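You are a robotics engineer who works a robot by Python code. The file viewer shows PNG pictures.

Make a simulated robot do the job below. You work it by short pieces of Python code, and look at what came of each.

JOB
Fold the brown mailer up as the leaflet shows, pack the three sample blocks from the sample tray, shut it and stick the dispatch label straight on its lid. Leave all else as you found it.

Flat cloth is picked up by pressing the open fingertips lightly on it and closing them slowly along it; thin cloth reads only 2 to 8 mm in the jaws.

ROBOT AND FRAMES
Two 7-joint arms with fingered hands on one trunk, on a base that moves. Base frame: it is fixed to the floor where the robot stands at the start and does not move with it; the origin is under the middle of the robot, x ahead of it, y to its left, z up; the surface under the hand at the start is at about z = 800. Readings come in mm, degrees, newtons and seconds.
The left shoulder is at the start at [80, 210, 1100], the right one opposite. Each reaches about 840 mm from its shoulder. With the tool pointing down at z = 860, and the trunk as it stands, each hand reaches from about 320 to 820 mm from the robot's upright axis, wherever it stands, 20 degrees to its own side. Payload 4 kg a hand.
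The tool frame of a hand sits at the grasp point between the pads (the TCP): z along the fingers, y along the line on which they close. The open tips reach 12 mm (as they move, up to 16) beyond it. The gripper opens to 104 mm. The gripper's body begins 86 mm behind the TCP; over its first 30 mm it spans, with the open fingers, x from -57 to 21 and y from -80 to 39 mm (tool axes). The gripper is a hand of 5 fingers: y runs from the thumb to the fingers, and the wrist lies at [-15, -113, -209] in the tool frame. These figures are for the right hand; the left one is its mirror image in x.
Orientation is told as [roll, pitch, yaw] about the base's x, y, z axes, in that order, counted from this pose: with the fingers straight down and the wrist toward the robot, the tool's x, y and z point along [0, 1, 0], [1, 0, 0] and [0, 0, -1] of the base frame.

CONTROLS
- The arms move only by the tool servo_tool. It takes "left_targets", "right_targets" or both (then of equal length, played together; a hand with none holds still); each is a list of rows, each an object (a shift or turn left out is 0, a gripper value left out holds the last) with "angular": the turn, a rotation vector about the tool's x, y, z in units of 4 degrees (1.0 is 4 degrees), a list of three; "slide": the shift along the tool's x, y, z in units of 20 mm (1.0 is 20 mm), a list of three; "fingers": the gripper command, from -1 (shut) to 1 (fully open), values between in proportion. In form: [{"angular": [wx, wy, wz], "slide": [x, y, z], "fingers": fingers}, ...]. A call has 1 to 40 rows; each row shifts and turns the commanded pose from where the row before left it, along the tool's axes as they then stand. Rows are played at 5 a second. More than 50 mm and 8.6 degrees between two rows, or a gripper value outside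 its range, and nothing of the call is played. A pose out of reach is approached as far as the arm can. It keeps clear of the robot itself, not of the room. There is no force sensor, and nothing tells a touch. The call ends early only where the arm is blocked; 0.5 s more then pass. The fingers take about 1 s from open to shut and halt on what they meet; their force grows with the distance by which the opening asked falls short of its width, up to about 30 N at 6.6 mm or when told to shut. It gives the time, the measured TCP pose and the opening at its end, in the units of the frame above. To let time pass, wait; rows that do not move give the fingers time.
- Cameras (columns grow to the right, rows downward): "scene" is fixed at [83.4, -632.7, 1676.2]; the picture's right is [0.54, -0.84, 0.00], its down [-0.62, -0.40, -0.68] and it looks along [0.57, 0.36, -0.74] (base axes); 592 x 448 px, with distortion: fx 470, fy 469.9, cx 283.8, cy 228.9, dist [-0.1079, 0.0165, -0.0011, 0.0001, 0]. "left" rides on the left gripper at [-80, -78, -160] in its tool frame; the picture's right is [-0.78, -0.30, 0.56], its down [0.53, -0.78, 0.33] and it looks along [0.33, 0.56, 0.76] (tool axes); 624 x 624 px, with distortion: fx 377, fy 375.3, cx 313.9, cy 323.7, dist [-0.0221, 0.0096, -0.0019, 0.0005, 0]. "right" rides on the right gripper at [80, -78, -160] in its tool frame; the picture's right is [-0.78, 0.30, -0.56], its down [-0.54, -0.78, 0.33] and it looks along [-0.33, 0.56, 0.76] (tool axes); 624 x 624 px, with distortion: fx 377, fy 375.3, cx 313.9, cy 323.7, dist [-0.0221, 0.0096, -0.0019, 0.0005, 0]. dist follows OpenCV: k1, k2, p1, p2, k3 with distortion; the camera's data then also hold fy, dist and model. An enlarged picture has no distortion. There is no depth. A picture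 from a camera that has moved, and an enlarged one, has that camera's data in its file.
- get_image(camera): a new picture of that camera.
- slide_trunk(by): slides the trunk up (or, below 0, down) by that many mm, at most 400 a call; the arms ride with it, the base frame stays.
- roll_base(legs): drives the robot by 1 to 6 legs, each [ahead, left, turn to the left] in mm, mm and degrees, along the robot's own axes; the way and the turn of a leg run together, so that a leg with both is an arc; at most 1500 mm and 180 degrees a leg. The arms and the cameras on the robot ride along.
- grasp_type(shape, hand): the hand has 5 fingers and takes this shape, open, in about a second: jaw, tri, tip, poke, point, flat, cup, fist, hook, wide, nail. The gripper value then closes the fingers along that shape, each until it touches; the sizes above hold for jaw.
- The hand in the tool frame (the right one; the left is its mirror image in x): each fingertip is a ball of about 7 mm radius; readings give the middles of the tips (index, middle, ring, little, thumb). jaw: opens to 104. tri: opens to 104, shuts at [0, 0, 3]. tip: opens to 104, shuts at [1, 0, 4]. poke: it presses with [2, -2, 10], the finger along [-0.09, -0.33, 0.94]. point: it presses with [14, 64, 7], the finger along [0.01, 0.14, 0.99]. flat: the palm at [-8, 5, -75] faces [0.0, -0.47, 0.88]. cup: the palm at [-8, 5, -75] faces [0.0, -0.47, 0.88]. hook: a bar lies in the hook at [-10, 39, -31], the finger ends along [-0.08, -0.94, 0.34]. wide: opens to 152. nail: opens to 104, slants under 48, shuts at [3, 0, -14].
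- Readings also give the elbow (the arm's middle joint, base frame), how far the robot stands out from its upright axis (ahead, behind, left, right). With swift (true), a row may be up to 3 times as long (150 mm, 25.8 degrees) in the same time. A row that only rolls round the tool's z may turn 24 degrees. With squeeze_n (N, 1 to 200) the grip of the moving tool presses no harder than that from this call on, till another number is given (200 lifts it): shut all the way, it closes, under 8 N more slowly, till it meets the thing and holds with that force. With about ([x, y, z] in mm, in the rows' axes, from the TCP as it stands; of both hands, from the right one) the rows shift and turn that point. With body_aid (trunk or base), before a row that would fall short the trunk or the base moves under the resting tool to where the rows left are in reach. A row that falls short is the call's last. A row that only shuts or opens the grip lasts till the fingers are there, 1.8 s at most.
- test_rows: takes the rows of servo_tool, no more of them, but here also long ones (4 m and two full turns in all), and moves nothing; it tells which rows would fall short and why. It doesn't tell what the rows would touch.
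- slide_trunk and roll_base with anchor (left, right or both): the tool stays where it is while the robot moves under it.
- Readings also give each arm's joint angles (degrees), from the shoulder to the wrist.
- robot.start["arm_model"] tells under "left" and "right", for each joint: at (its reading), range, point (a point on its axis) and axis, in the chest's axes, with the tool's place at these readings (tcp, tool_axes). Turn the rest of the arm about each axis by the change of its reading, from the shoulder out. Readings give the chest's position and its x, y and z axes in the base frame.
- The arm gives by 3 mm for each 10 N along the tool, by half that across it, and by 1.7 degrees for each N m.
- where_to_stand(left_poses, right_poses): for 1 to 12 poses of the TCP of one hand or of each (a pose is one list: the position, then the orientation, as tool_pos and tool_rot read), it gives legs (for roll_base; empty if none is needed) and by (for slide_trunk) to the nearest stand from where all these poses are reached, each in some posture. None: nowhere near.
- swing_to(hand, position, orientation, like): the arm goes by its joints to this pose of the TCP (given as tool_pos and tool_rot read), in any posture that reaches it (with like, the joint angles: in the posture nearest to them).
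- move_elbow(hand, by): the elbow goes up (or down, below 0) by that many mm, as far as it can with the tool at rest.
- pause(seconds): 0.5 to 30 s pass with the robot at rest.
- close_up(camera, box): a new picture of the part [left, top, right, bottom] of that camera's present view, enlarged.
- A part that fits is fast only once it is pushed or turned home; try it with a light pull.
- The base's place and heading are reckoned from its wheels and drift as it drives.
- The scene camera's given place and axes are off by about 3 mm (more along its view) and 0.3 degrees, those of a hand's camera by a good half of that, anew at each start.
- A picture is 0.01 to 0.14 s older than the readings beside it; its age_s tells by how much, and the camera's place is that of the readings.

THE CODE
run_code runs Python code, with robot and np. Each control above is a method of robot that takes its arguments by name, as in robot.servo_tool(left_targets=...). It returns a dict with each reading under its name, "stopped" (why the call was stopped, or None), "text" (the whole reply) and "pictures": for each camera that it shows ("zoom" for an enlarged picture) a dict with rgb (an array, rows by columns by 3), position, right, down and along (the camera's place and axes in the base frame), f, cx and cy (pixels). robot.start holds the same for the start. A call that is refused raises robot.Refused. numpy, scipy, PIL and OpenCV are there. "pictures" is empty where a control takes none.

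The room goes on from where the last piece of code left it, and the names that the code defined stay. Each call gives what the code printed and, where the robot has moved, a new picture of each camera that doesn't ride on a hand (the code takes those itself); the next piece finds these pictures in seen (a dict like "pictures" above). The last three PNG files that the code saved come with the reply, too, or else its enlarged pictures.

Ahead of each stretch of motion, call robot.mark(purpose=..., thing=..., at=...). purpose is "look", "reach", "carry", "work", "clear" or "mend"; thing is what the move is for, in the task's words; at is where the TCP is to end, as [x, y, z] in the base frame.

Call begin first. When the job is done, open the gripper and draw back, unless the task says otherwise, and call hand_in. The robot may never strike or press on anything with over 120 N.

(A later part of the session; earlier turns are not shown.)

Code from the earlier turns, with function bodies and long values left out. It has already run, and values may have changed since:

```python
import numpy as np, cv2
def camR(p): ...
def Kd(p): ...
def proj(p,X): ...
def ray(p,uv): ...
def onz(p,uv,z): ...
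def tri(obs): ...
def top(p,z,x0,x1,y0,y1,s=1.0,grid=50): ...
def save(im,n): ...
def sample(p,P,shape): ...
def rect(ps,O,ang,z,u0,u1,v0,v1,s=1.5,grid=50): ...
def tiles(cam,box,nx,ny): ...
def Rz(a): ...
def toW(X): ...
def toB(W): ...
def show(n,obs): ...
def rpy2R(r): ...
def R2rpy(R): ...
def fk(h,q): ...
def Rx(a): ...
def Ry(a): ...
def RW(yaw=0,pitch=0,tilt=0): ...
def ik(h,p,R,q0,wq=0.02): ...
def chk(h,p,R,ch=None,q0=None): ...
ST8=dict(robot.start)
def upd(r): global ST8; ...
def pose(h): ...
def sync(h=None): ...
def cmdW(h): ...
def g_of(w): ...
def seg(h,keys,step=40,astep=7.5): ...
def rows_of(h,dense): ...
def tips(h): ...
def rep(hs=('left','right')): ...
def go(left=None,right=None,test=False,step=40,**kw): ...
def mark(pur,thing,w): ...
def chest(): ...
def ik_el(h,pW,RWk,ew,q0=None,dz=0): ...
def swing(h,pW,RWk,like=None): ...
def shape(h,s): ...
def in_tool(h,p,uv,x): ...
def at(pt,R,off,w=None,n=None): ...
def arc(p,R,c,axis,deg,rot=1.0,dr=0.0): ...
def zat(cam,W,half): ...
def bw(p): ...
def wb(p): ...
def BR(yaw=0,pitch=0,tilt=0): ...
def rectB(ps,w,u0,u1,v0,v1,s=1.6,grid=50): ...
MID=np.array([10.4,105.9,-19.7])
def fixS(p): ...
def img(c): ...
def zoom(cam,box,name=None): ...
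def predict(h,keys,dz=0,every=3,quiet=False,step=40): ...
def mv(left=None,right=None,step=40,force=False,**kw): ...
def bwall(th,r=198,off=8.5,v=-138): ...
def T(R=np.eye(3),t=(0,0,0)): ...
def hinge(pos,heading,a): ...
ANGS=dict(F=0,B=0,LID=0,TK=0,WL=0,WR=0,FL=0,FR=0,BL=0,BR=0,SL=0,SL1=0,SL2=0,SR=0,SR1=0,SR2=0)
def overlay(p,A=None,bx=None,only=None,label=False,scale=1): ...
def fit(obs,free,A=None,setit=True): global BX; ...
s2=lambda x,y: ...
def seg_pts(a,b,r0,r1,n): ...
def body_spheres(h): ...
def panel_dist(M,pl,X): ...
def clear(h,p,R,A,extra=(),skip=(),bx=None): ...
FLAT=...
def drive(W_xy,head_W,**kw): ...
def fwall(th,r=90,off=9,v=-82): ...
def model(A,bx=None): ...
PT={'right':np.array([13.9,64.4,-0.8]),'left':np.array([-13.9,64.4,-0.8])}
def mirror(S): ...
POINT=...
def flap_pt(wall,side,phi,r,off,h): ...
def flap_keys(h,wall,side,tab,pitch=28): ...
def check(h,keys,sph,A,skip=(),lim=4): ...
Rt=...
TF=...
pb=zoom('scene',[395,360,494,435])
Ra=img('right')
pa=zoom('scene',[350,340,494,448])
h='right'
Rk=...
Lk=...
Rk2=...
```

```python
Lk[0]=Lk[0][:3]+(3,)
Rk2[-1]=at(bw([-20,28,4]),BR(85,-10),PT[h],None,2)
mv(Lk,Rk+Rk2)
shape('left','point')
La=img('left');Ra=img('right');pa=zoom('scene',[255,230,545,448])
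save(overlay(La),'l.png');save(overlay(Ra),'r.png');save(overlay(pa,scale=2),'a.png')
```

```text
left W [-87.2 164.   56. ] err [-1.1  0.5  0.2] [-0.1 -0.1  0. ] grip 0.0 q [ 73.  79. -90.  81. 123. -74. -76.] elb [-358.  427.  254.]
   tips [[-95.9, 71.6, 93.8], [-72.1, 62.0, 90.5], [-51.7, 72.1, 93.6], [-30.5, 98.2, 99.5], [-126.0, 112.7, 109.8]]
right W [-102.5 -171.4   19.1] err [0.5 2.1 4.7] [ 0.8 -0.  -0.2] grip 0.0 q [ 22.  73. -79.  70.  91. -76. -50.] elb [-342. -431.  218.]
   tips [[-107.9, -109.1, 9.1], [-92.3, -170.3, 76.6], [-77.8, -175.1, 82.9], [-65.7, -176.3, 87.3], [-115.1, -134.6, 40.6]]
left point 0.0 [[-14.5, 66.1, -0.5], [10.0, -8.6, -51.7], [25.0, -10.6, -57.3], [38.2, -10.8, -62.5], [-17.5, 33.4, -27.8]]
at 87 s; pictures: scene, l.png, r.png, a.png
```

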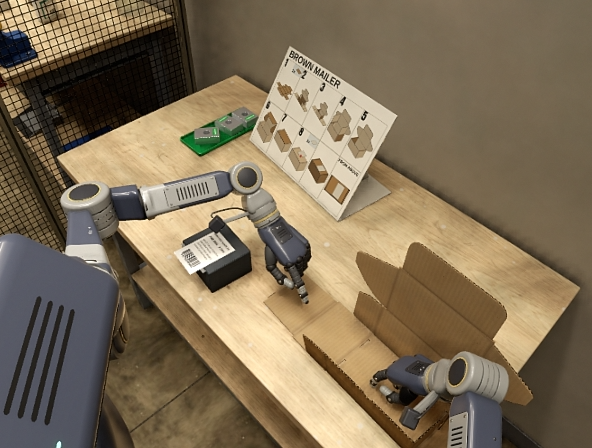

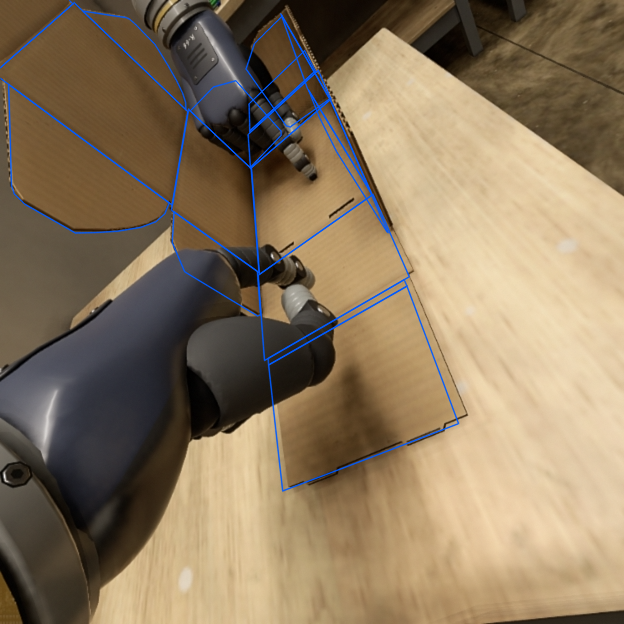

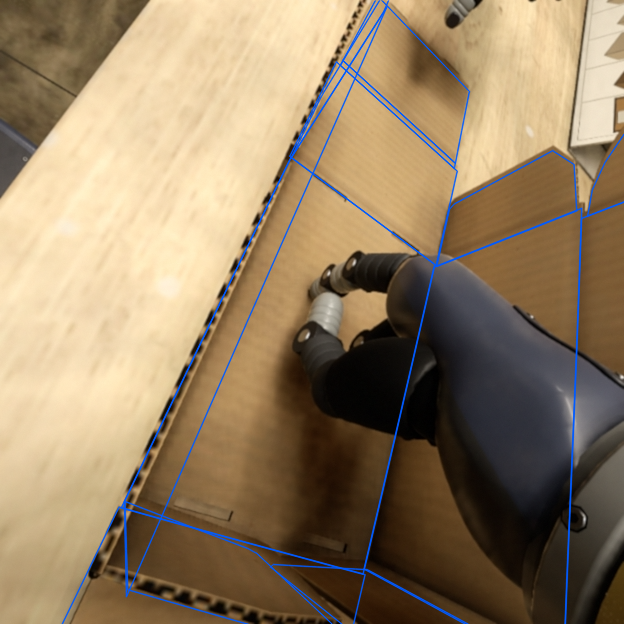

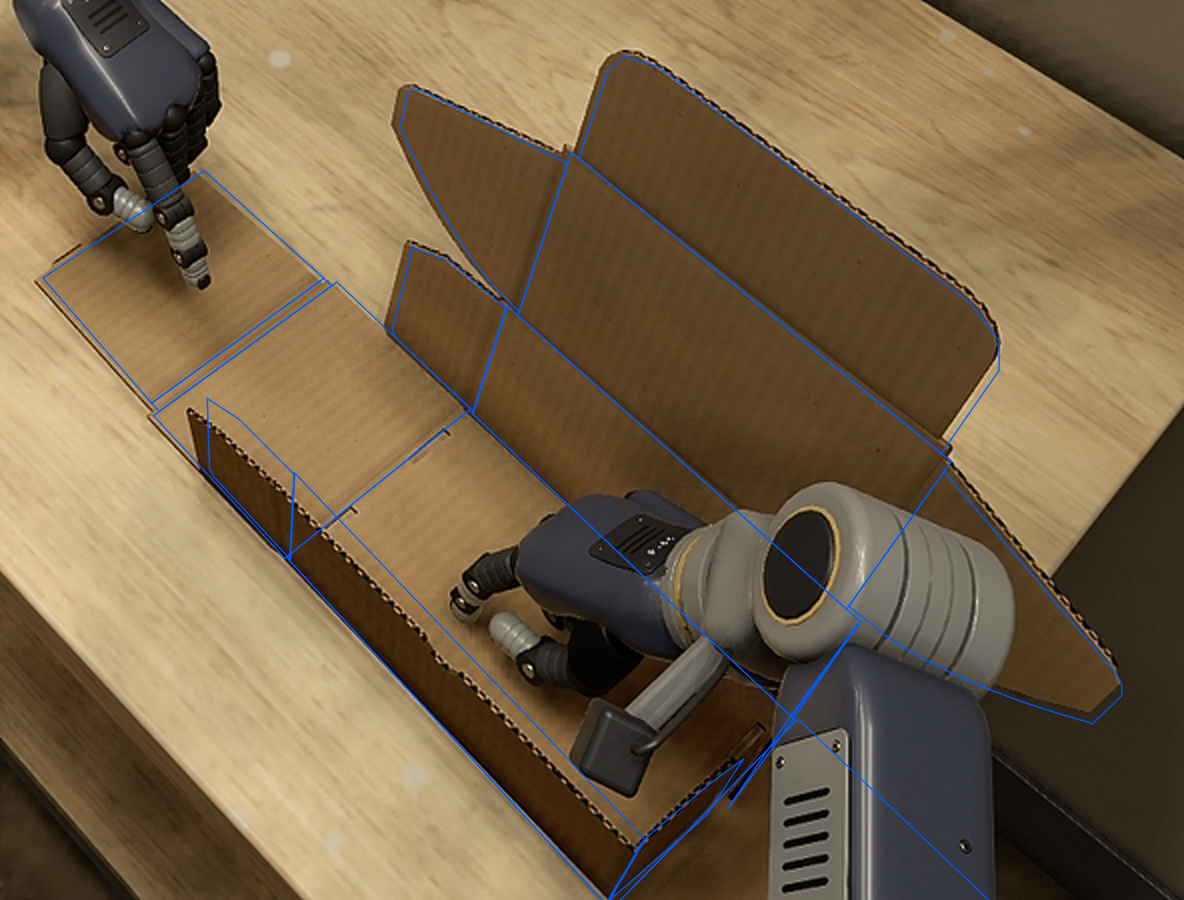

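```python
obs=[(pa,'SL2',2,s2(36,282)),(pa,'SL',2,s2(148,419)),(pa,'WL',6,s2(392,122)),(pa,'WR',6,s2(1089,711)),(pa,'BL',3,s2(407,241)),(pa,'LID',2,s2(565,147)),(pa,'LID',1,s2(947,444)),(pa,'FL',3,s2(189,409)),(pa,'F',2,s2(637,849)),(pa,'base',2,s2(467,411)),(La,'SL2',2,(467,414)),(La,'SL',2,(413,271)),(La,'SL2',1,(284,488))]
fit(obs,['u','v','th','F','B','LID'])
h='left';PT['left']=np.array([-14.2,65.2,-0.6])
TBL=[(0,78,20,29,85),(0,55,14,29,85),(12,53,9,30,82),(28,52,8.5,32,76),(46,51,8.5,34,69),(66,51,8.5,35,62),(86,51,8.5,35,56),(105,51,8.5,35,52),(122,51,8.5,35,50),(133,51,8.5,35,50)]
LkB=flap_keys(h,1,1,TBL,pitch=24);LkB[0]=LkB[0][:3]+(4,)
for t,k in zip(TBL,LkB): print(t[0],clear(h,k[0],k[1],{**ANGS,'BL':t[0]},POINT[h],skip=('SL','SL1','SL2','base')))
Lt=flap_keys(h,1,1,[(112,52,8.5,35,52),(85,56,10,35,55)],24)+[at(bw([-5,160,35]),BR(-55,24),PT[h],None,1),at(bw([-40,194,34]),BR(-52,24),PT[h],None,1),at(bw([-86,187,32]),BR(-48,24),PT[h],None,1)]
TFL=[(0,55,20,29,45),(6,52,9,29,45),(24,51,8.5,31,50),(44,51,8.5,33,58),(66,51,8.5,34,66),(87,51,8.5,34,74),(107,51,8.5,32,82),(123,51,8.5,30,87),(134,51,8.5,29,88)]
LkF=flap_keys(h,-1,1,TFL,24)
predict(h,LkB+Lt+LkF);go(LkB+Lt+LkF,None,test=True)
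```

```text
{'u': np.float64(-88.4), 'v': np.float64(-136.3), 'th': np.float64(-1.8), 'F': np.float64(81.1), 'B': np.float64(87.5), 'LID': np.float64(1.0)} res mm [0.6 0.5 2.3 2.5 2.2 0.8 3.3 1.9 0.8 2.7 3.2 2.1 4.3]
0 [('BL', (19, [-14.0, 64.0, -1.0])), ('B', (73, [-14.0, 64.0, -1.0])), ('WL', (76, [-11.0, 54.0, -45.0]))]
0 [('BL', (5, [-13.0, 61.0, -21.0])), ('B', (50, [-14.0, 64.0, -1.0])), ('WL', (62, [-11.0, 54.0, -45.0]))]
12 [('BL', (2, [-13.0, 63.0, -11.0])), ('B', (47, [-14.0, 64.0, -1.0])), ('WL', (60, [-11.0, 54.0, -45.0]))]
28 [('BL', (2, [-14.0, 64.0, -1.0])), ('B', (45, [-14.0, 64.0, -1.0])), ('WL', (60, [-11.0, 54.0, -45.0]))]
46 [('BL', (2, [-14.0, 64.0, -1.0])), ('B', (44, [-14.0, 64.0, -1.0])), ('WL', (61, [26.0, 24.0, -88.0]))]
66 [('BL', (2, [-14.0, 64.0, -1.0])), ('B', (44, [-14.0, 64.0, -1.0])), ('FL', (57, [-18.0, 8.0, -40.0]))]
86 [('BL', (2, [-14.0, 64.0, -1.0])), ('FL', (36, [-14.0, -9.0, -57.0])), ('B', (44, [-14.0, 64.0, -1.0]))]
105 [('BL', (2, [-14.0, 64.0, -1.0])), ('FL', (22, [-9.0, -25.0, -75.0])), ('B', (44, [-14.0, 64.0, -1.0]))]
122 [('BL', (2, [-14.0, 64.0, -1.0])), ('FL', (14, [-9.0, -25.0, -75.0])), ('B', (40, [-14.0, 64.0, -1.0]))]
133 [('BL', (2, [-14.0, 64.0, -1.0])), ('FL', (13, [-5.0, -42.0, -92.0])), ('B', (36, [-14.0, 64.0, -1.0]))]
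2 [ -9. 118.  15.] err 0.0 [ 56.  70. -85.  55. 129. -75. -89.] elb [-293.  372.  204.] wr [ -3. 297. 173.]
5 [-10.  80.   3.] err 0.0 [ 56.  66. -85.  59. 129. -67. -87.] elb [-298.  365.  183.] wr [-15. 269. 148.]
8 [-73.  55.   8.] err 0.0 [  76.   66. -101.   95.  114.  -34.  -58.] elb [-377.  416.  187.] wr [-142.  231.  153.]
11 [-91.   3.   8.] err 0.0 [  75.   58. -103.  107.   61.  -28.   -7.] elb [-382.  396.  148.] wr [-196.  160.  153.]
14 [-92.  39.   8.] err 0.1 [  81.   59. -101.  104.   87.  -32.  -36.] elb [-406.  407.  153.] wr [-183.  206.  153.]
17 [-146.  115.    7.] err 0.0 [ 105.   58. -107.  112.   97.  -39.  -52.] elb [-511.  415.  151.] wr [-245.  276.  152.]
20 [-205.   79.    2.] err 0.4 [ 107.   70. -129.  127.   58.  -14.  -10.] elb [-521.  443.  214.] wr [-323.  227.  147.]
23 [-144.   70.    6.] err 0.1 [  93.   63. -110.  111.  101.  -31.  -50.] elb [-458.  430.  178.] wr [-226.  241.  151.]
26 [-98.  22.   5.] err 0.0 [ 67.  61. -93.  86. 118. -55. -73.] elb [-347.  387.  162.] wr [-104.  211.  150.]
28 [-101.   -1.    2.] err 0.0 [ 61.  61. -91.  82. 120. -58. -76.] elb [-323.  372.  161.] wr [-86. 187. 147.]
29 rows: every row is in reach
left fingertips at the last pose, as now bent (base frame): [[501.0, -530.0, 830.0], [548.0, -452.0, 846.0], [564.0, -451.0, 850.0], [577.0, -454.0, 855.0], [508.0, -490.0, 841.0]]
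at 87 s; pictures: scene
```

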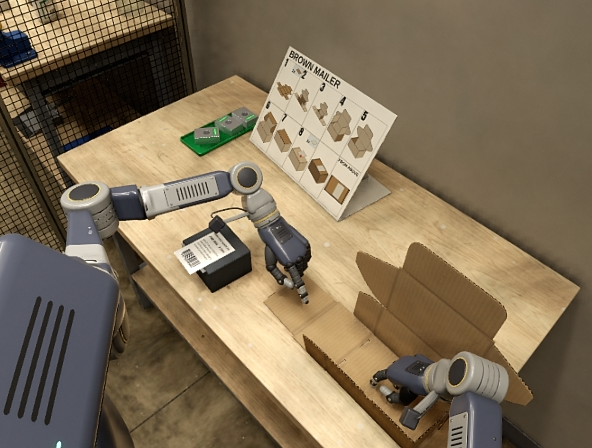

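```python
LkB=flap_keys(h,1,1,TBL,pitch=17);LkB[0]=LkB[0][:3]+(4,)
predict(h,LkB)
mark('work','brown mailer',LkB[-1][0])
mv(LkB,None);rep(['right'])
ANGS.update(BL=133)
La=img('left');Ra=img('right');pa=zoom('scene',[280,280,460,420])
save(overlay(Ra),'r.png');save(overlay(pa,scale=2),'a.png')
```

```text
2 [-10. 120.  21.] err 0.0 [ 56.  74. -87.  58. 126. -73. -84.] elb [-288.  374.  220.] wr [ -3. 284. 194.]
5 [-10.  83.  10.] err 0.0 [ 56.  71. -88.  62. 125. -66. -80.] elb [-289.  369.  206.] wr [-13. 253. 177.]
8 [-74.  57.  15.] err 0.0 [  72.   74. -102.   96.  109.  -34.  -46.] elb [-352.  420.  227.] wr [-135.  216.  182.]
11 [-93.   5.  15.] err 0.0 [  69.   67. -102.  108.   60.  -33.    5.] elb [-345.  402.  191.] wr [-186.  148.  182.]
12 [-88.  -4.  15.] err 0.0 [  67.   66. -101.  107.   59.  -33.    6.] elb [-337.  396.  188.] wr [-181.  139.  182.]
left W [-90.1  -3.4  15.8] err [-1.8  0.7  0.4] [-0.1 -0.1 -0. ] grip 0.0 q [  66.   74. -106.  108.   57.  -27.   15.] elb [-323.  401.  227.]
   tips [[-64.7, -59.3, 35.0], [-97.0, 21.0, 69.8], [-88.6, 33.6, 73.5], [-78.4, 41.7, 76.9], [-90.9, -32.1, 51.0]]
right W [-102.8 -171.1   19.1] err [0.2 2.3 4.7] [ 0.8 -0.  -0.2] grip 0.0 q [ 22.  73. -79.  70.  92. -76. -50.] elb [-341. -430.  216.]
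   tips [[-108.2, -107.5, 9.1], [-92.5, -170.0, 76.6], [-78.1, -174.9, 82.9], [-66.0, -176.1, 87.3], [-115.4, -134.4, 40.6]]
at 91 s; pictures: scene, r.png, a.png
```

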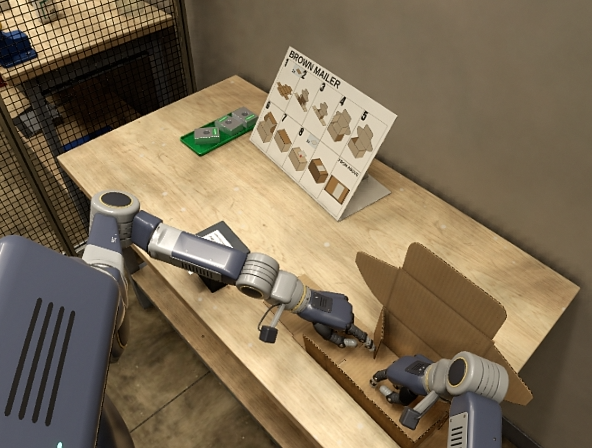

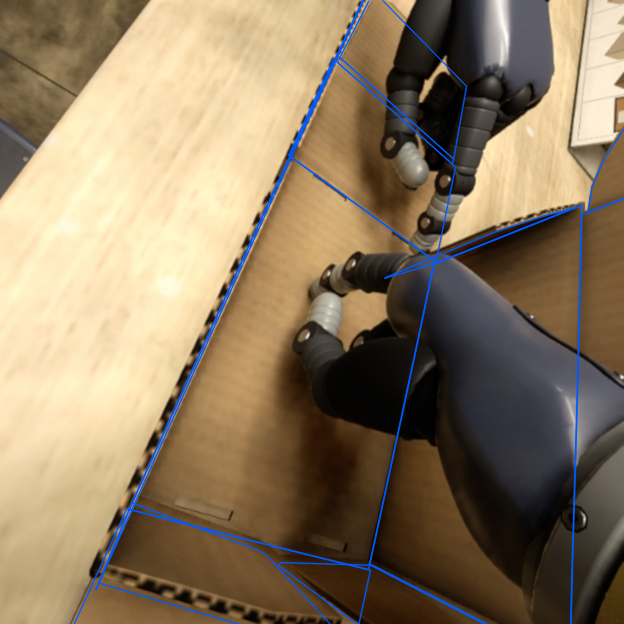

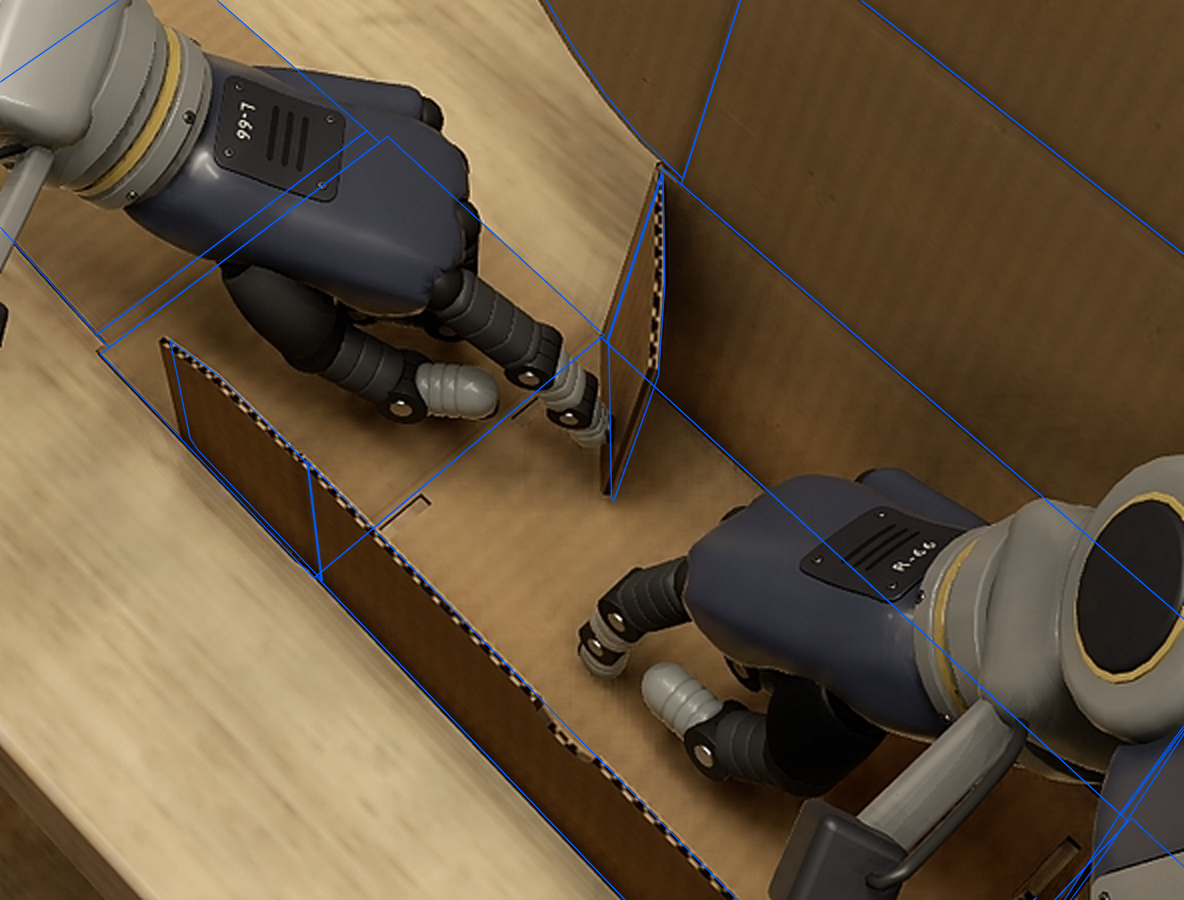

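```python
ANGS.update(BL=85)
Lt=flap_keys(h,1,1,[(112,52,8.5,35,52),(85,56,10,35,55)],17)+[at(bw([-5,160,35]),BR(-55,16),PT[h],None,1),at(bw([-40,194,34]),BR(-52,16),PT[h],None,1),at(bw([-88,187,32]),BR(-48,16),PT[h],None,1)]
LkF=flap_keys(h,-1,1,TFL,16)
check(h,Lt[1:]+LkF[:1],POINT[h],ANGS,skip=('SL','SL1','SL2','base'))
predict(h,Lt+LkF)
mark('reach','brown mailer',LkF[0][0]);mv(Lt,None)
mark('work','brown mailer',LkF[-1][0]);mv(LkF,None);rep(['right'])
ANGS.update(FL=134)
La=img('left');Ra=img('right');pa=zoom('scene',[280,280,460,420])
save(overlay(Ra),'r.png');save(overlay(pa,scale=2),'a.png')
```

```text
near 0 [-11. 178.  15.] [('BL', (3, [-14.0, 64.0, -1.0])), ('FL', (34, [-14.0, -9.0, -57.0]))]
2 [-111.   84.   16.] err 0.0 [  83.   74. -106.  108.   95.  -31.  -32.] elb [-402.  440.  230.] wr [-189.  232.  186.]
5 [-174.  114.   14.] err 0.0 [  99.   76. -114.  120.   89.  -28.  -29.] elb [-485.  452.  238.] wr [-265.  254.  184.]
8 [-191.   78.   10.] err 0.0 [ 103.   62. -115.  127.   58.  -37.   -6.] elb [-502.  426.  170.] wr [-294.  210.  180.]
11 [-124.   60.   15.] err 0.0 [ 81.  63. -97. 105.  96. -47. -44.] elb [-400.  417.  173.] wr [-173.  220.  185.]
14 [-97.  11.  11.] err 0.0 [ 60.  63. -88.  85. 109. -61. -65.] elb [-315.  371.  171.] wr [-85. 177. 181.]
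15 [-101.    2.   10.] err 0.0 [ 59.  63. -88.  86. 109. -60. -64.] elb [-311.  368.  170.] wr [-86. 169. 180.]
left W [-200.8  110.4   14.1] err [-1.   0.   0.6] [-0. -0. -0.] grip 0.0 q [  97.   89. -125.  126.   82.  -11.  -17.] elb [-473.  456.  311.]
   tips [[-173.3, 55.1, 32.2], [-207.9, 133.7, 68.5], [-199.9, 146.5, 72.3], [-190.0, 154.9, 75.7], [-200.2, 81.1, 48.8]]
left W [-101.1    0.8   11.4] err [-0.3 -1.   0.9] [-0.1  0.4  0.1] grip 95.7 q [ 59.  71. -96.  86. 120. -53. -68.] elb [-301.  381.  212.]
   tips [[-113.6, -59.7, 30.0], [-91.3, 23.3, 65.7], [-76.9, 28.0, 69.4], [-63.8, 28.1, 72.7], [-119.2, -22.0, 46.3]]
right W [-101.4 -170.5   18.3] err [1.6 2.9 3.9] [ 0.6  0.  -0.2] grip 96.3 q [ 22.  74. -80.  70.  92. -75. -50.] elb [-339. -434.  215.]
   tips [[-106.7, -107.4, 8.8], [-91.1, -169.2, 75.8], [-76.7, -174.0, 82.1], [-64.6, -175.2, 86.5], [-114.0, -133.7, 39.7]]
at 95 s; pictures: scene, r.png, a.png
```

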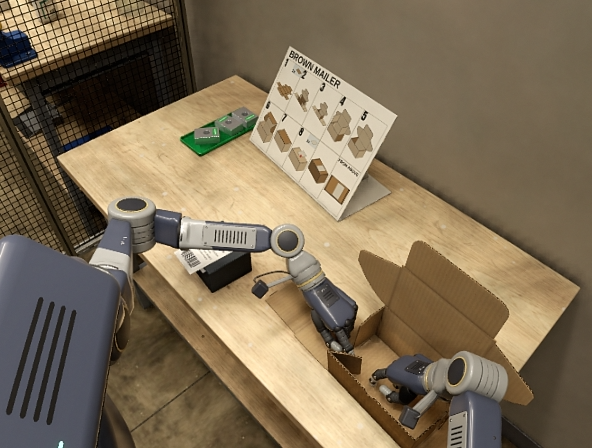

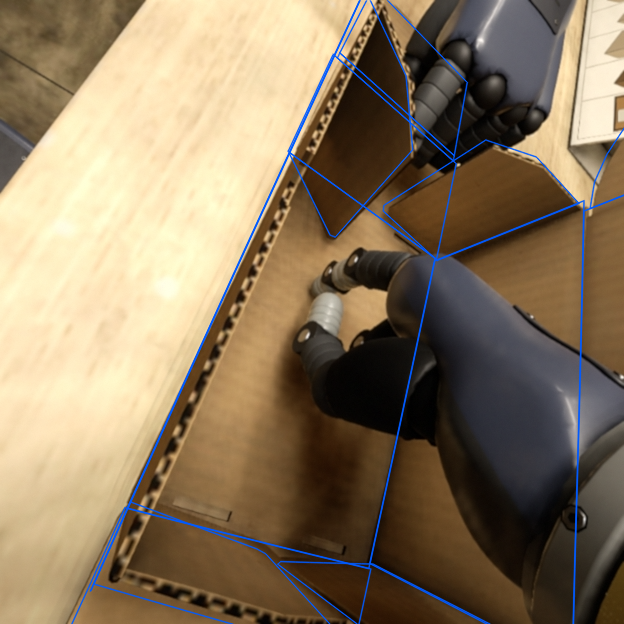

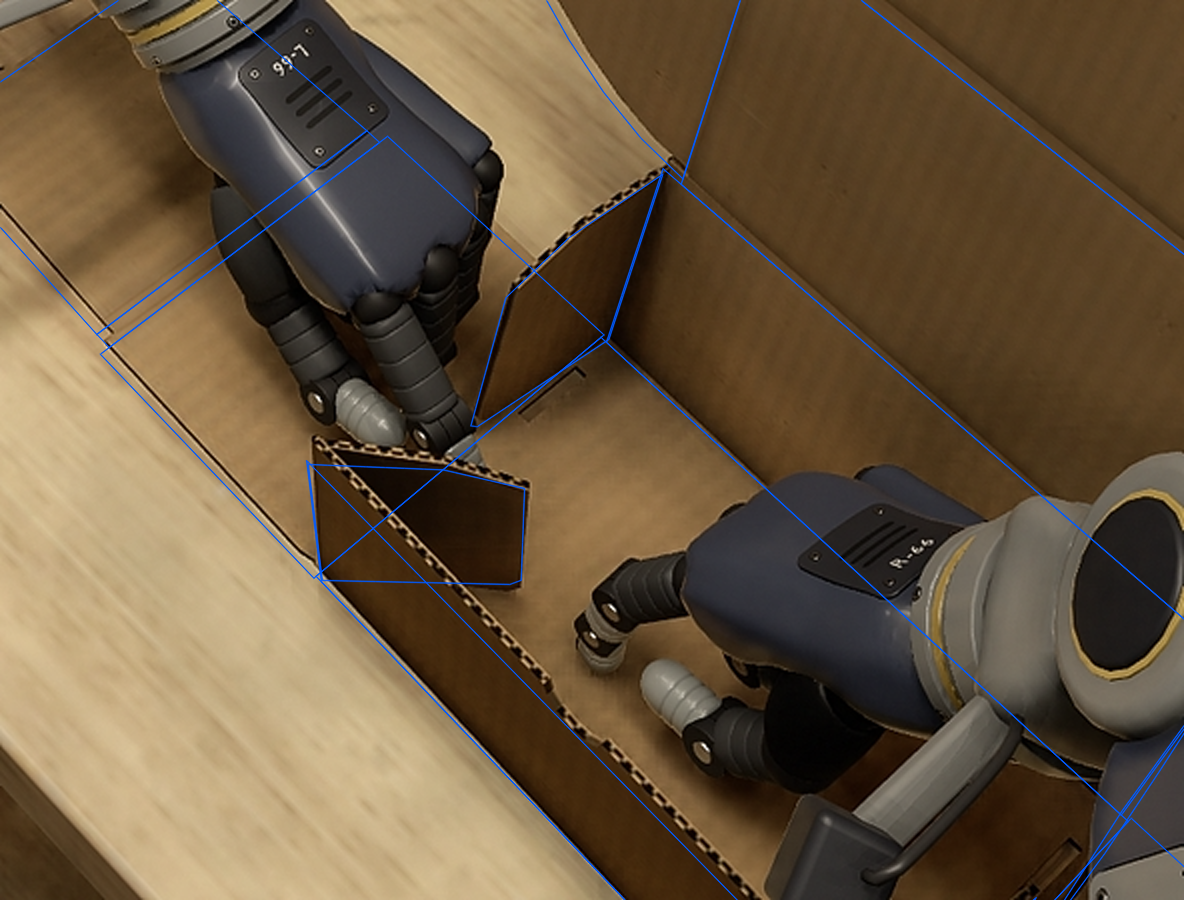

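```python
ANGS.update(FL=89,F=83)
Lk=flap_keys(h,-1,1,[(115,52,9,32,87),(88,55,11,38,86)],16)+[at(bw([-14,140,80]),BR(-80,12),PT[h],None,1),at(bw([-20,135,130]),BR(-70,8),PT[h],None,2),(bw([-75,72,145]),BR(0,0),None,8)]
check(h,Lk[1:],POINT[h],ANGS,skip=('SL','SL1','SL2','base'))
predict(h,Lk)
mark('reach','brown mailer',bw([-75,72,80]));mv(Lk,None)
shape('left','tri')
La=img('left');Ra=img('right');pa=zoom('scene',[280,280,500,448])
save(overlay(Ra),'r.png');save(overlay(La),'l.png');save(overlay(pa,scale=2),'a.png')
```

```text
2 [-91.  57.  43.] err 0.0 [ 66.  77. -94.  89. 121. -56. -65.] elb [-323.  408.  237.] wr [-91. 218. 218.]
5 [-111.   65.  120.] err 0.0 [ 71.  94. -92. 103. 119. -49. -38.] elb [-341.  427.  325.] wr [-140.  204.  312.]
8 [-127.   23.  129.] err 0.1 [  64.  114. -100.  117.   93.  -30.   21.] elb [-325.  388.  429.] wr [-201.  135.  326.]
11 [-144.  -20.  137.] err 0.0 [ 47. 119. -98. 122.  71. -51.  77.] elb [-276.  327.  453.] wr [-247.   50.  340.]
14 [-161.  -62.  145.] err 0.0 [  24.  123. -101.  114.   79.  -75.  105.] elb [-237.  232.  470.] wr [-274.  -43.  354.]
left W [-162.9  -61.2  146.8] err [-1.9  0.8  1.8] [-0.1 -0.1 -0. ] grip 0.2 q [ 26. 103. -86. 115.  67. -94.  99.] elb [-200.  248.  372.]
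   tips [[-99.7, -76.6, 147.4], [-169.2, -51.3, 205.3], [-172.1, -36.8, 210.1], [-170.8, -23.8, 213.4], [-132.0, -80.5, 174.0]]
left tri 96.0 [[-8.5, 59.2, 3.6], [9.8, 52.2, 4.0], [25.0, -9.1, -57.9], [36.2, -9.5, -62.7], [-0.5, -56.5, 2.0]]
at 100 s; pictures: scene, r.png, l.png, a.png
```

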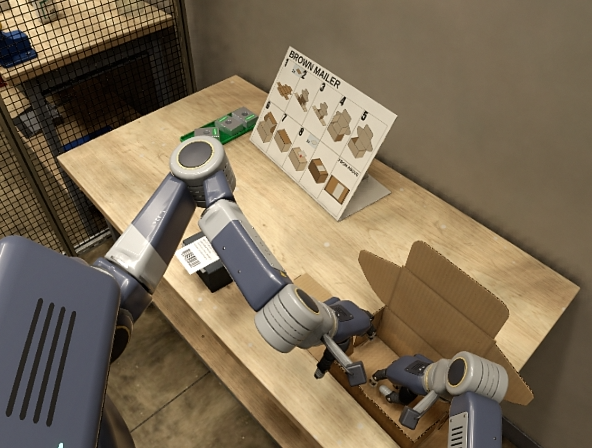

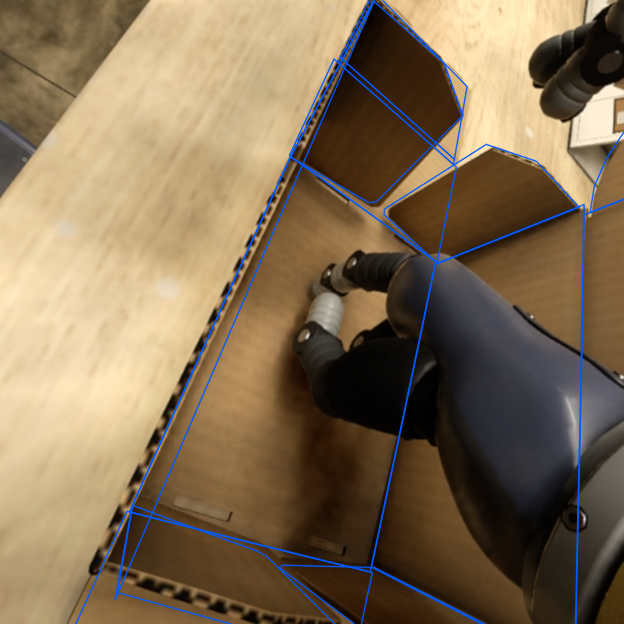

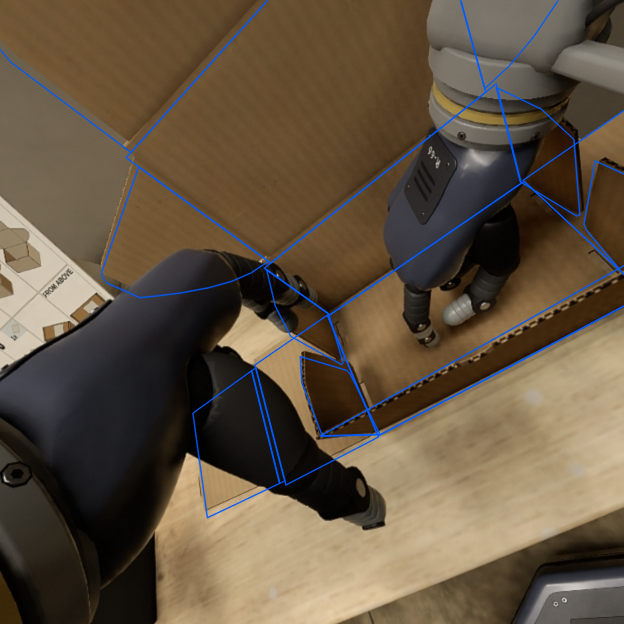

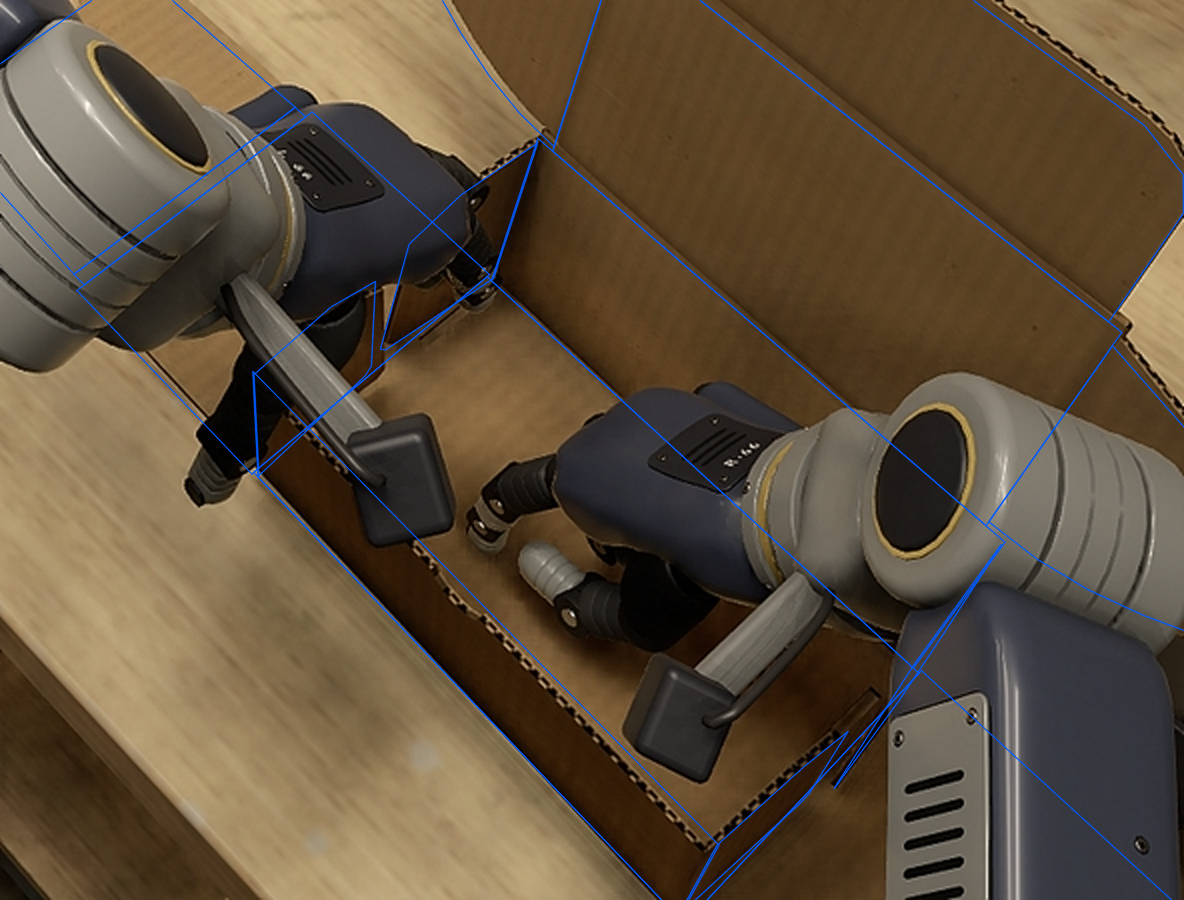

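```python
ANGS.update(F=81,FL=92,B=87)
Lk=[(bw([-77,67,110]),BR(0),45,2),(bw([-77.5,67,78]),None,30,2),(None,None,0,3)]
mv(Lk,None,squeeze_n=25)
print(ST8['left_fingertips'],[wb(t).round(1).tolist() for t in tips('left')])
mark('work','brown mailer',bw([-67,67,77]))
mv([(bw([-66.5,67,77]),None,None,3)],None)
print(ST8['left_fingertips'],[wb(t).round(1).tolist() for t in tips('left')])
ANGS.update(F=89)
La=img('left');Ra=img('right');pa=zoom('scene',[280,280,500,448])
save(overlay(Ra),'r.png');save(overlay(La),'l.png');save(overlay(pa,scale=2),'a.png')
```

```text
left W [-164.5  -68.2   78.3] err [-0.8 -1.4  0.3] [-0.  -0.1 -0.3] grip 3.6 q [ 23.  96. -98. 116.  56. -89. 105.] elb [-194.  239.  342.]
   tips [[-158.9, -75.1, 75.8], [-158.1, -56.6, 75.7], [-171.3, -42.6, 139.1], [-171.1, -31.1, 145.0], [-170.2, -67.4, 76.5]]
[[-6.7, 5.8, 2.5], [11.9, 5.9, 2.6], [25.3, -7.7, -60.8], [36.8, -7.9, -66.7], [0.6, -5.8, 1.8]] [[-72.5, 58.9, 75.8], [-72.3, 77.5, 75.7], [-85.9, 91.0, 139.1], [-86.1, 102.5, 145.0], [-84.0, 66.3, 76.5]]
left W [-154.2  -68.7   78.9] err [-1.5 -1.4  1.9] [-0.1  0.  -0.3] grip 3.5 q [ 24.  96. -98. 114.  56. -88. 103.] elb [-193.  240.  342.]
   tips [[-148.7, -75.6, 76.4], [-147.9, -57.0, 76.3], [-158.2, -44.1, 144.2], [-159.3, -31.7, 149.7], [-160.0, -67.8, 77.1]]
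[[-6.7, 5.8, 2.5], [11.9, 5.9, 2.6], [24.3, -4.9, -65.3], [36.6, -6.5, -70.9], [0.6, -5.8, 1.8]] [[-62.2, 58.8, 76.4], [-62.0, 77.4, 76.3], [-72.8, 90.0, 144.2], [-74.3, 102.3, 149.7], [-73.8, 66.1, 77.1]]
at 105 s; pictures: scene, r.png, l.png, a.png
```

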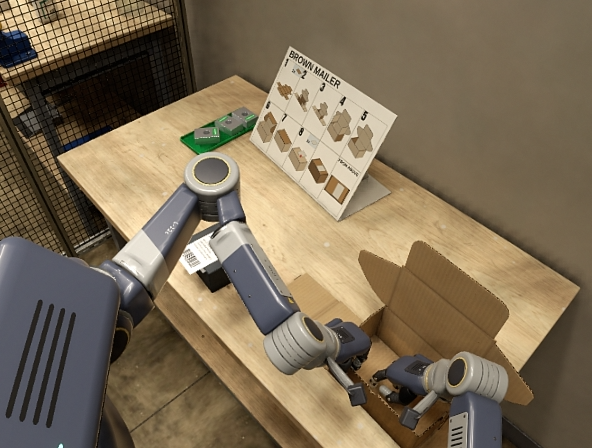

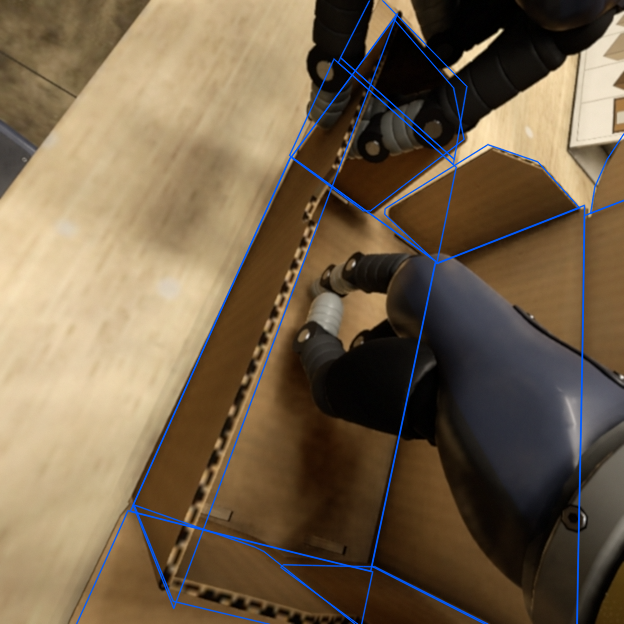

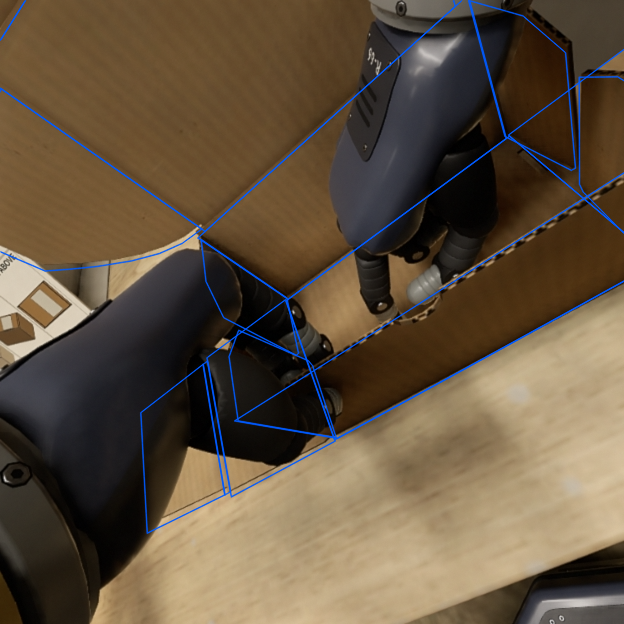

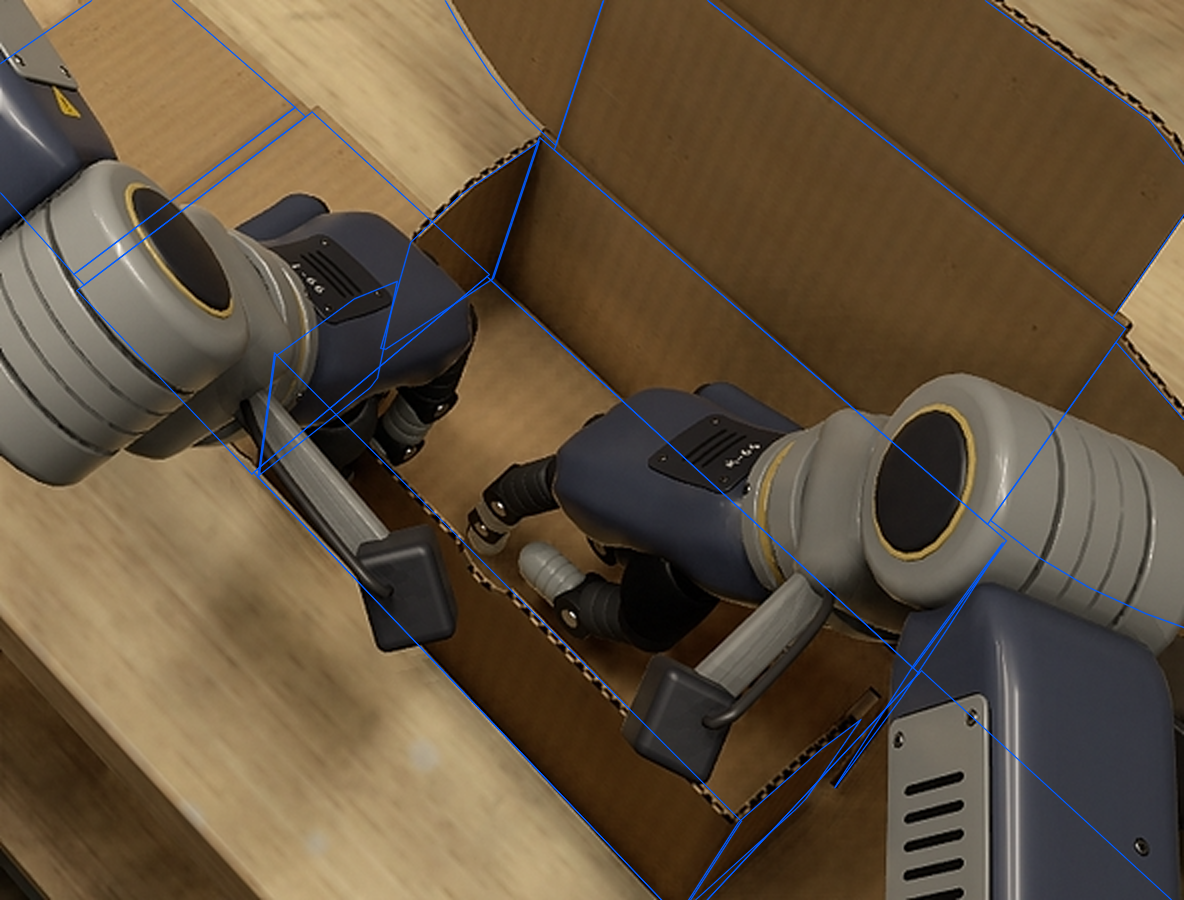

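```python
ANGS.update(F=88.5)
h='right'
def jaw_spheres(width,hand='right',fingers=4):
    y=width/2+7;yp=30+0.35*y
    S=[]
    for x,dz in list(zip((6,-11,-28,-43),(0,0,-4,-20)))[:fingers]:
        S+=seg_pts((x,y,4+dz),(x,0.5*y+0.5*yp+2,-18+dz*.8),7.5,9,2)+seg_pts((x,0.5*y+0.5*yp+2,-18+dz*.8),(x,yp,-42+dz*.5),9,10,2)+seg_pts((x,yp,-42+dz*.5),(x,26,-84),10,12,3)
    S+=seg_pts((0,-y,2),(0,-0.7*y-17,-22),8,11,2)+seg_pts((0,-0.7*y-17,-22),(0,-45,-90),11,17,4)
    return S if hand=='right' else mirror(S)
MJ={'right':np.array([-11,59.5,4.]),'left':np.array([11,59.5,4.])}
def side_pt(side,u,r,th): return bw([u,side*(107+r*np.cos(np.radians(th))),1+r*np.sin(np.radians(th))])
Rx0=[at(bw([-20,18,50]),BR(85,-10),PT[h],None,1),at(bw([-18,-30,125]),BR(85,-5),PT[h],None,2),at(bw([-20,-170,140]),BR(80,5),PT[h],None,3),(bw([-60,-330,90]),BR(58,25),None,4)]
check(h,Rx0,POINT[h],ANGS,skip=('base',))
Rx1=[at(bw([-76,-331,30]),BR(45,48),MJ[h],104,3),at(bw([-76,-331,-32]),BR(45,55),MJ[h],104,2)]
RA=[at(bw([-37,-292,-32]),BR(45,55),MJ[h],104,2)]+[at(side_pt(-1,u,r,th),BR(y,pt),MJ[h],104,1) for u,r,th,y,pt in ((-37,186,-2,45,55),(-36,186,9,46,55),(-33,185,21,49,54),(-28,184,34,55,52),(-21,182,47,62,50),(-14,179,59,69,48),(-8,175,70,76,46),(-4,171,80,83,45),(-2,168,89,88,44))]
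predict(h,Rx0+Rx1+RA);go(None,Rx0+Rx1+RA,test=True)
for k,th in zip(RA[1:],(5,15,26,37,49,60,70,80,88)): print(th,clear(h,k[0],k[1],{**ANGS,'SR':th,'SR1':4,'SR2':4},jaw_spheres(104)))
```

```text
2 [-101. -231.  130.] err 0.0 [ 29.  83. -70.  68. 103. -88. -56.] elb [-353. -461.  263.] wr [ -98. -327.  348.]
5 [-113. -371.  134.] err 0.0 [ 43.  80. -64.  57. 109. -96. -73.] elb [-413. -505.  245.] wr [-126. -503.  332.]
8 [-148. -441.  101.] err 0.0 [ 60.  67. -60.  62. 111. -90. -76.] elb [-498. -518.  181.] wr [-221. -604.  259.]
11 [-186. -475.   39.] err 0.0 [ 73.  51. -57.  61. 114. -88. -86.] elb [-562. -479.  107.] wr [-315. -648.  140.]
14 [-212. -484.  -45.] err 0.0 [  74.   40.  -53.   43.  120.  -93. -107.] elb [-567. -438.   69.] wr [-372. -655.   -3.]
17 [-170. -445.  -78.] err 0.0 [  63.   38.  -51.   34.  125.  -90. -115.] elb [-535. -427.   62.] wr [-332. -617.  -51.]
20 [-164. -435.   22.] err 0.0 [ 69.  40. -53.  56. 122. -86. -96.] elb [-553. -437.   68.] wr [-314. -619.   53.]
23 [-136. -370.  113.] err 0.0 [ 55.  55. -54.  57. 127. -92. -84.] elb [-488. -480.  124.] wr [-212. -589.  169.]
26 [-108. -291.  131.] err 0.0 [  37.   65.  -55.   45.  129. -100.  -88.] elb [-402. -464.  168.] wr [-108. -518.  202.]
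27 rows: every row is in reach
right fingertips at the last pose, as now bent (base frame): [[446.0, -704.0, 977.0], [438.0, -796.0, 969.0], [450.0, -808.0, 971.0], [460.0, -814.0, 974.0], [428.0, -742.0, 974.0]]
5 [('SR2', (13, [-11.0, 51.0, -42.0])), ('SR1', (58, [6.0, 59.0, 4.0])), ('SR', (64, [6.0, 59.0, 4.0]))]
15 [('SR2', (12, [6.0, 57.0, -18.0])), ('SR1', (58, [6.0, 59.0, 4.0])), ('SR', (64, [6.0, 59.0, 4.0]))]
26 [('SR2', (11, [6.0, 57.0, -18.0])), ('SR1', (57, [6.0, 59.0, 4.0])), ('SR', (63, [6.0, 59.0, 4.0]))]
37 [('SR2', (6, [6.0, 59.0, 4.0])), ('SR1', (58, [6.0, 59.0, 4.0])), ('SR', (64, [6.0, 59.0, 4.0]))]
49 [('SR2', (3, [6.0, 59.0, 4.0])), ('SR1', (58, [6.0, 59.0, 4.0])), ('SR', (64, [6.0, 59.0, 4.0]))]
60 [('SR2', (0, [6.0, 59.0, 4.0])), ('SR1', (57, [6.0, 59.0, 4.0])), ('SR', (64, [6.0, 59.0, 4.0]))]
70 [('SR2', (-2, [6.0, 59.0, 4.0])), ('WR', (47, [-43.0, 59.0, -16.0])), ('SR1', (55, [6.0, 59.0, 4.0]))]
80 [('SR2', (0, [6.0, 59.0, 4.0])), ('WR', (41, [-43.0, 59.0, -16.0])), ('SR1', (52, [6.0, 59.0, 4.0]))]
88 [('SR2', (-2, [6.0, 59.0, 4.0])), ('WR', (37, [-43.0, 51.0, -52.0])), ('LID', (46, [-43.0, 59.0, -16.0]))]
at 105 s; pictures: scene
```

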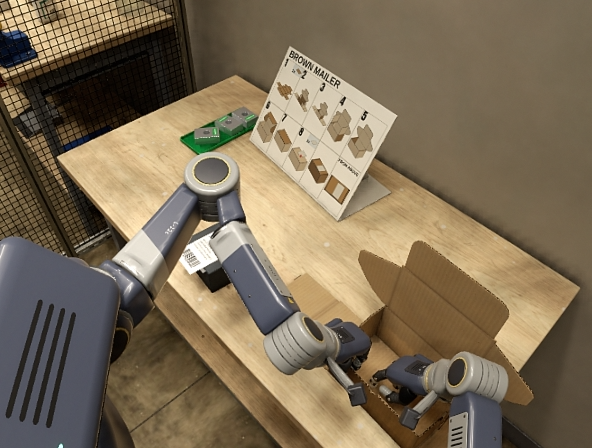

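```python
mark('reach','brown mailer',RA[0][0])
mv(None,Rx0,squeeze_n=200)
shape('right','jaw')
mv(None,Rx1);rep(['left']);print(ST8['right_fingertips'],[wb(t).round(1).tolist() for t in tips('right')])
La=img('left');Ra=img('right')
save(overlay(Ra),'r.png');save(overlay(La),'l.png')
```

```text
right W [-161.  -463.7   91.1] err [-2.   0.5  1.1] [-0.  -0.  -0.1] grip 0.0 q [ 65.  63. -58.  63. 112. -89. -76.] elb [-526. -514.  161.]
   tips [[-140.5, -408.9, 118.5], [-169.7, -494.4, 140.1], [-160.5, -507.5, 143.8], [-151.6, -516.0, 147.7], [-166.4, -440.1, 128.3]]
right jaw 98.4 [[5.9, 58.1, 2.8], [-10.0, 55.9, 3.5], [-27.1, 49.8, 1.7], [-43.2, 45.8, -14.4], [0.7, -56.6, 2.7]]
right W [-210.8 -480.1  -76.8] err [-0.9  2.1  1.6] [0.2 0.2 0. ] grip 103.9 q [  69.   40.  -49.   34.  121.  -96. -114.] elb [-553. -437.   60.]
   tips [[-188.7, -451.6, -30.8], [-176.6, -462.7, -31.5], [-166.5, -477.0, -27.6], [-169.9, -500.7, -18.8], [-234.3, -503.2, -127.1]]
left W [-153.8  -68.7   78.9] err [-1.1 -1.5  1.9] [ 0.   0.  -0.1] grip 2.7 q [ 24.  97. -97. 114.  57. -88. 103.] elb [-194.  237.  337.]
   tips [[-148.2, -75.6, 76.4], [-147.5, -59.9, 75.9], [-156.8, -43.6, 145.5], [-159.0, -31.9, 149.8], [-159.1, -67.7, 76.0]]
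[[5.9, 58.1, 2.8], [-10.5, 58.3, 4.2], [-27.8, 60.2, -0.1], [-42.7, 56.7, -20.5], [-1.0, -60.1, 1.9]] [[-90.1, -318.4, -30.8], [-77.6, -329.1, -31.5], [-67.1, -343.0, -27.6], [-69.7, -366.8, -18.8], [-134.0, -371.4, -127.1]]
at 111 s; pictures: scene, r.png, l.png
```

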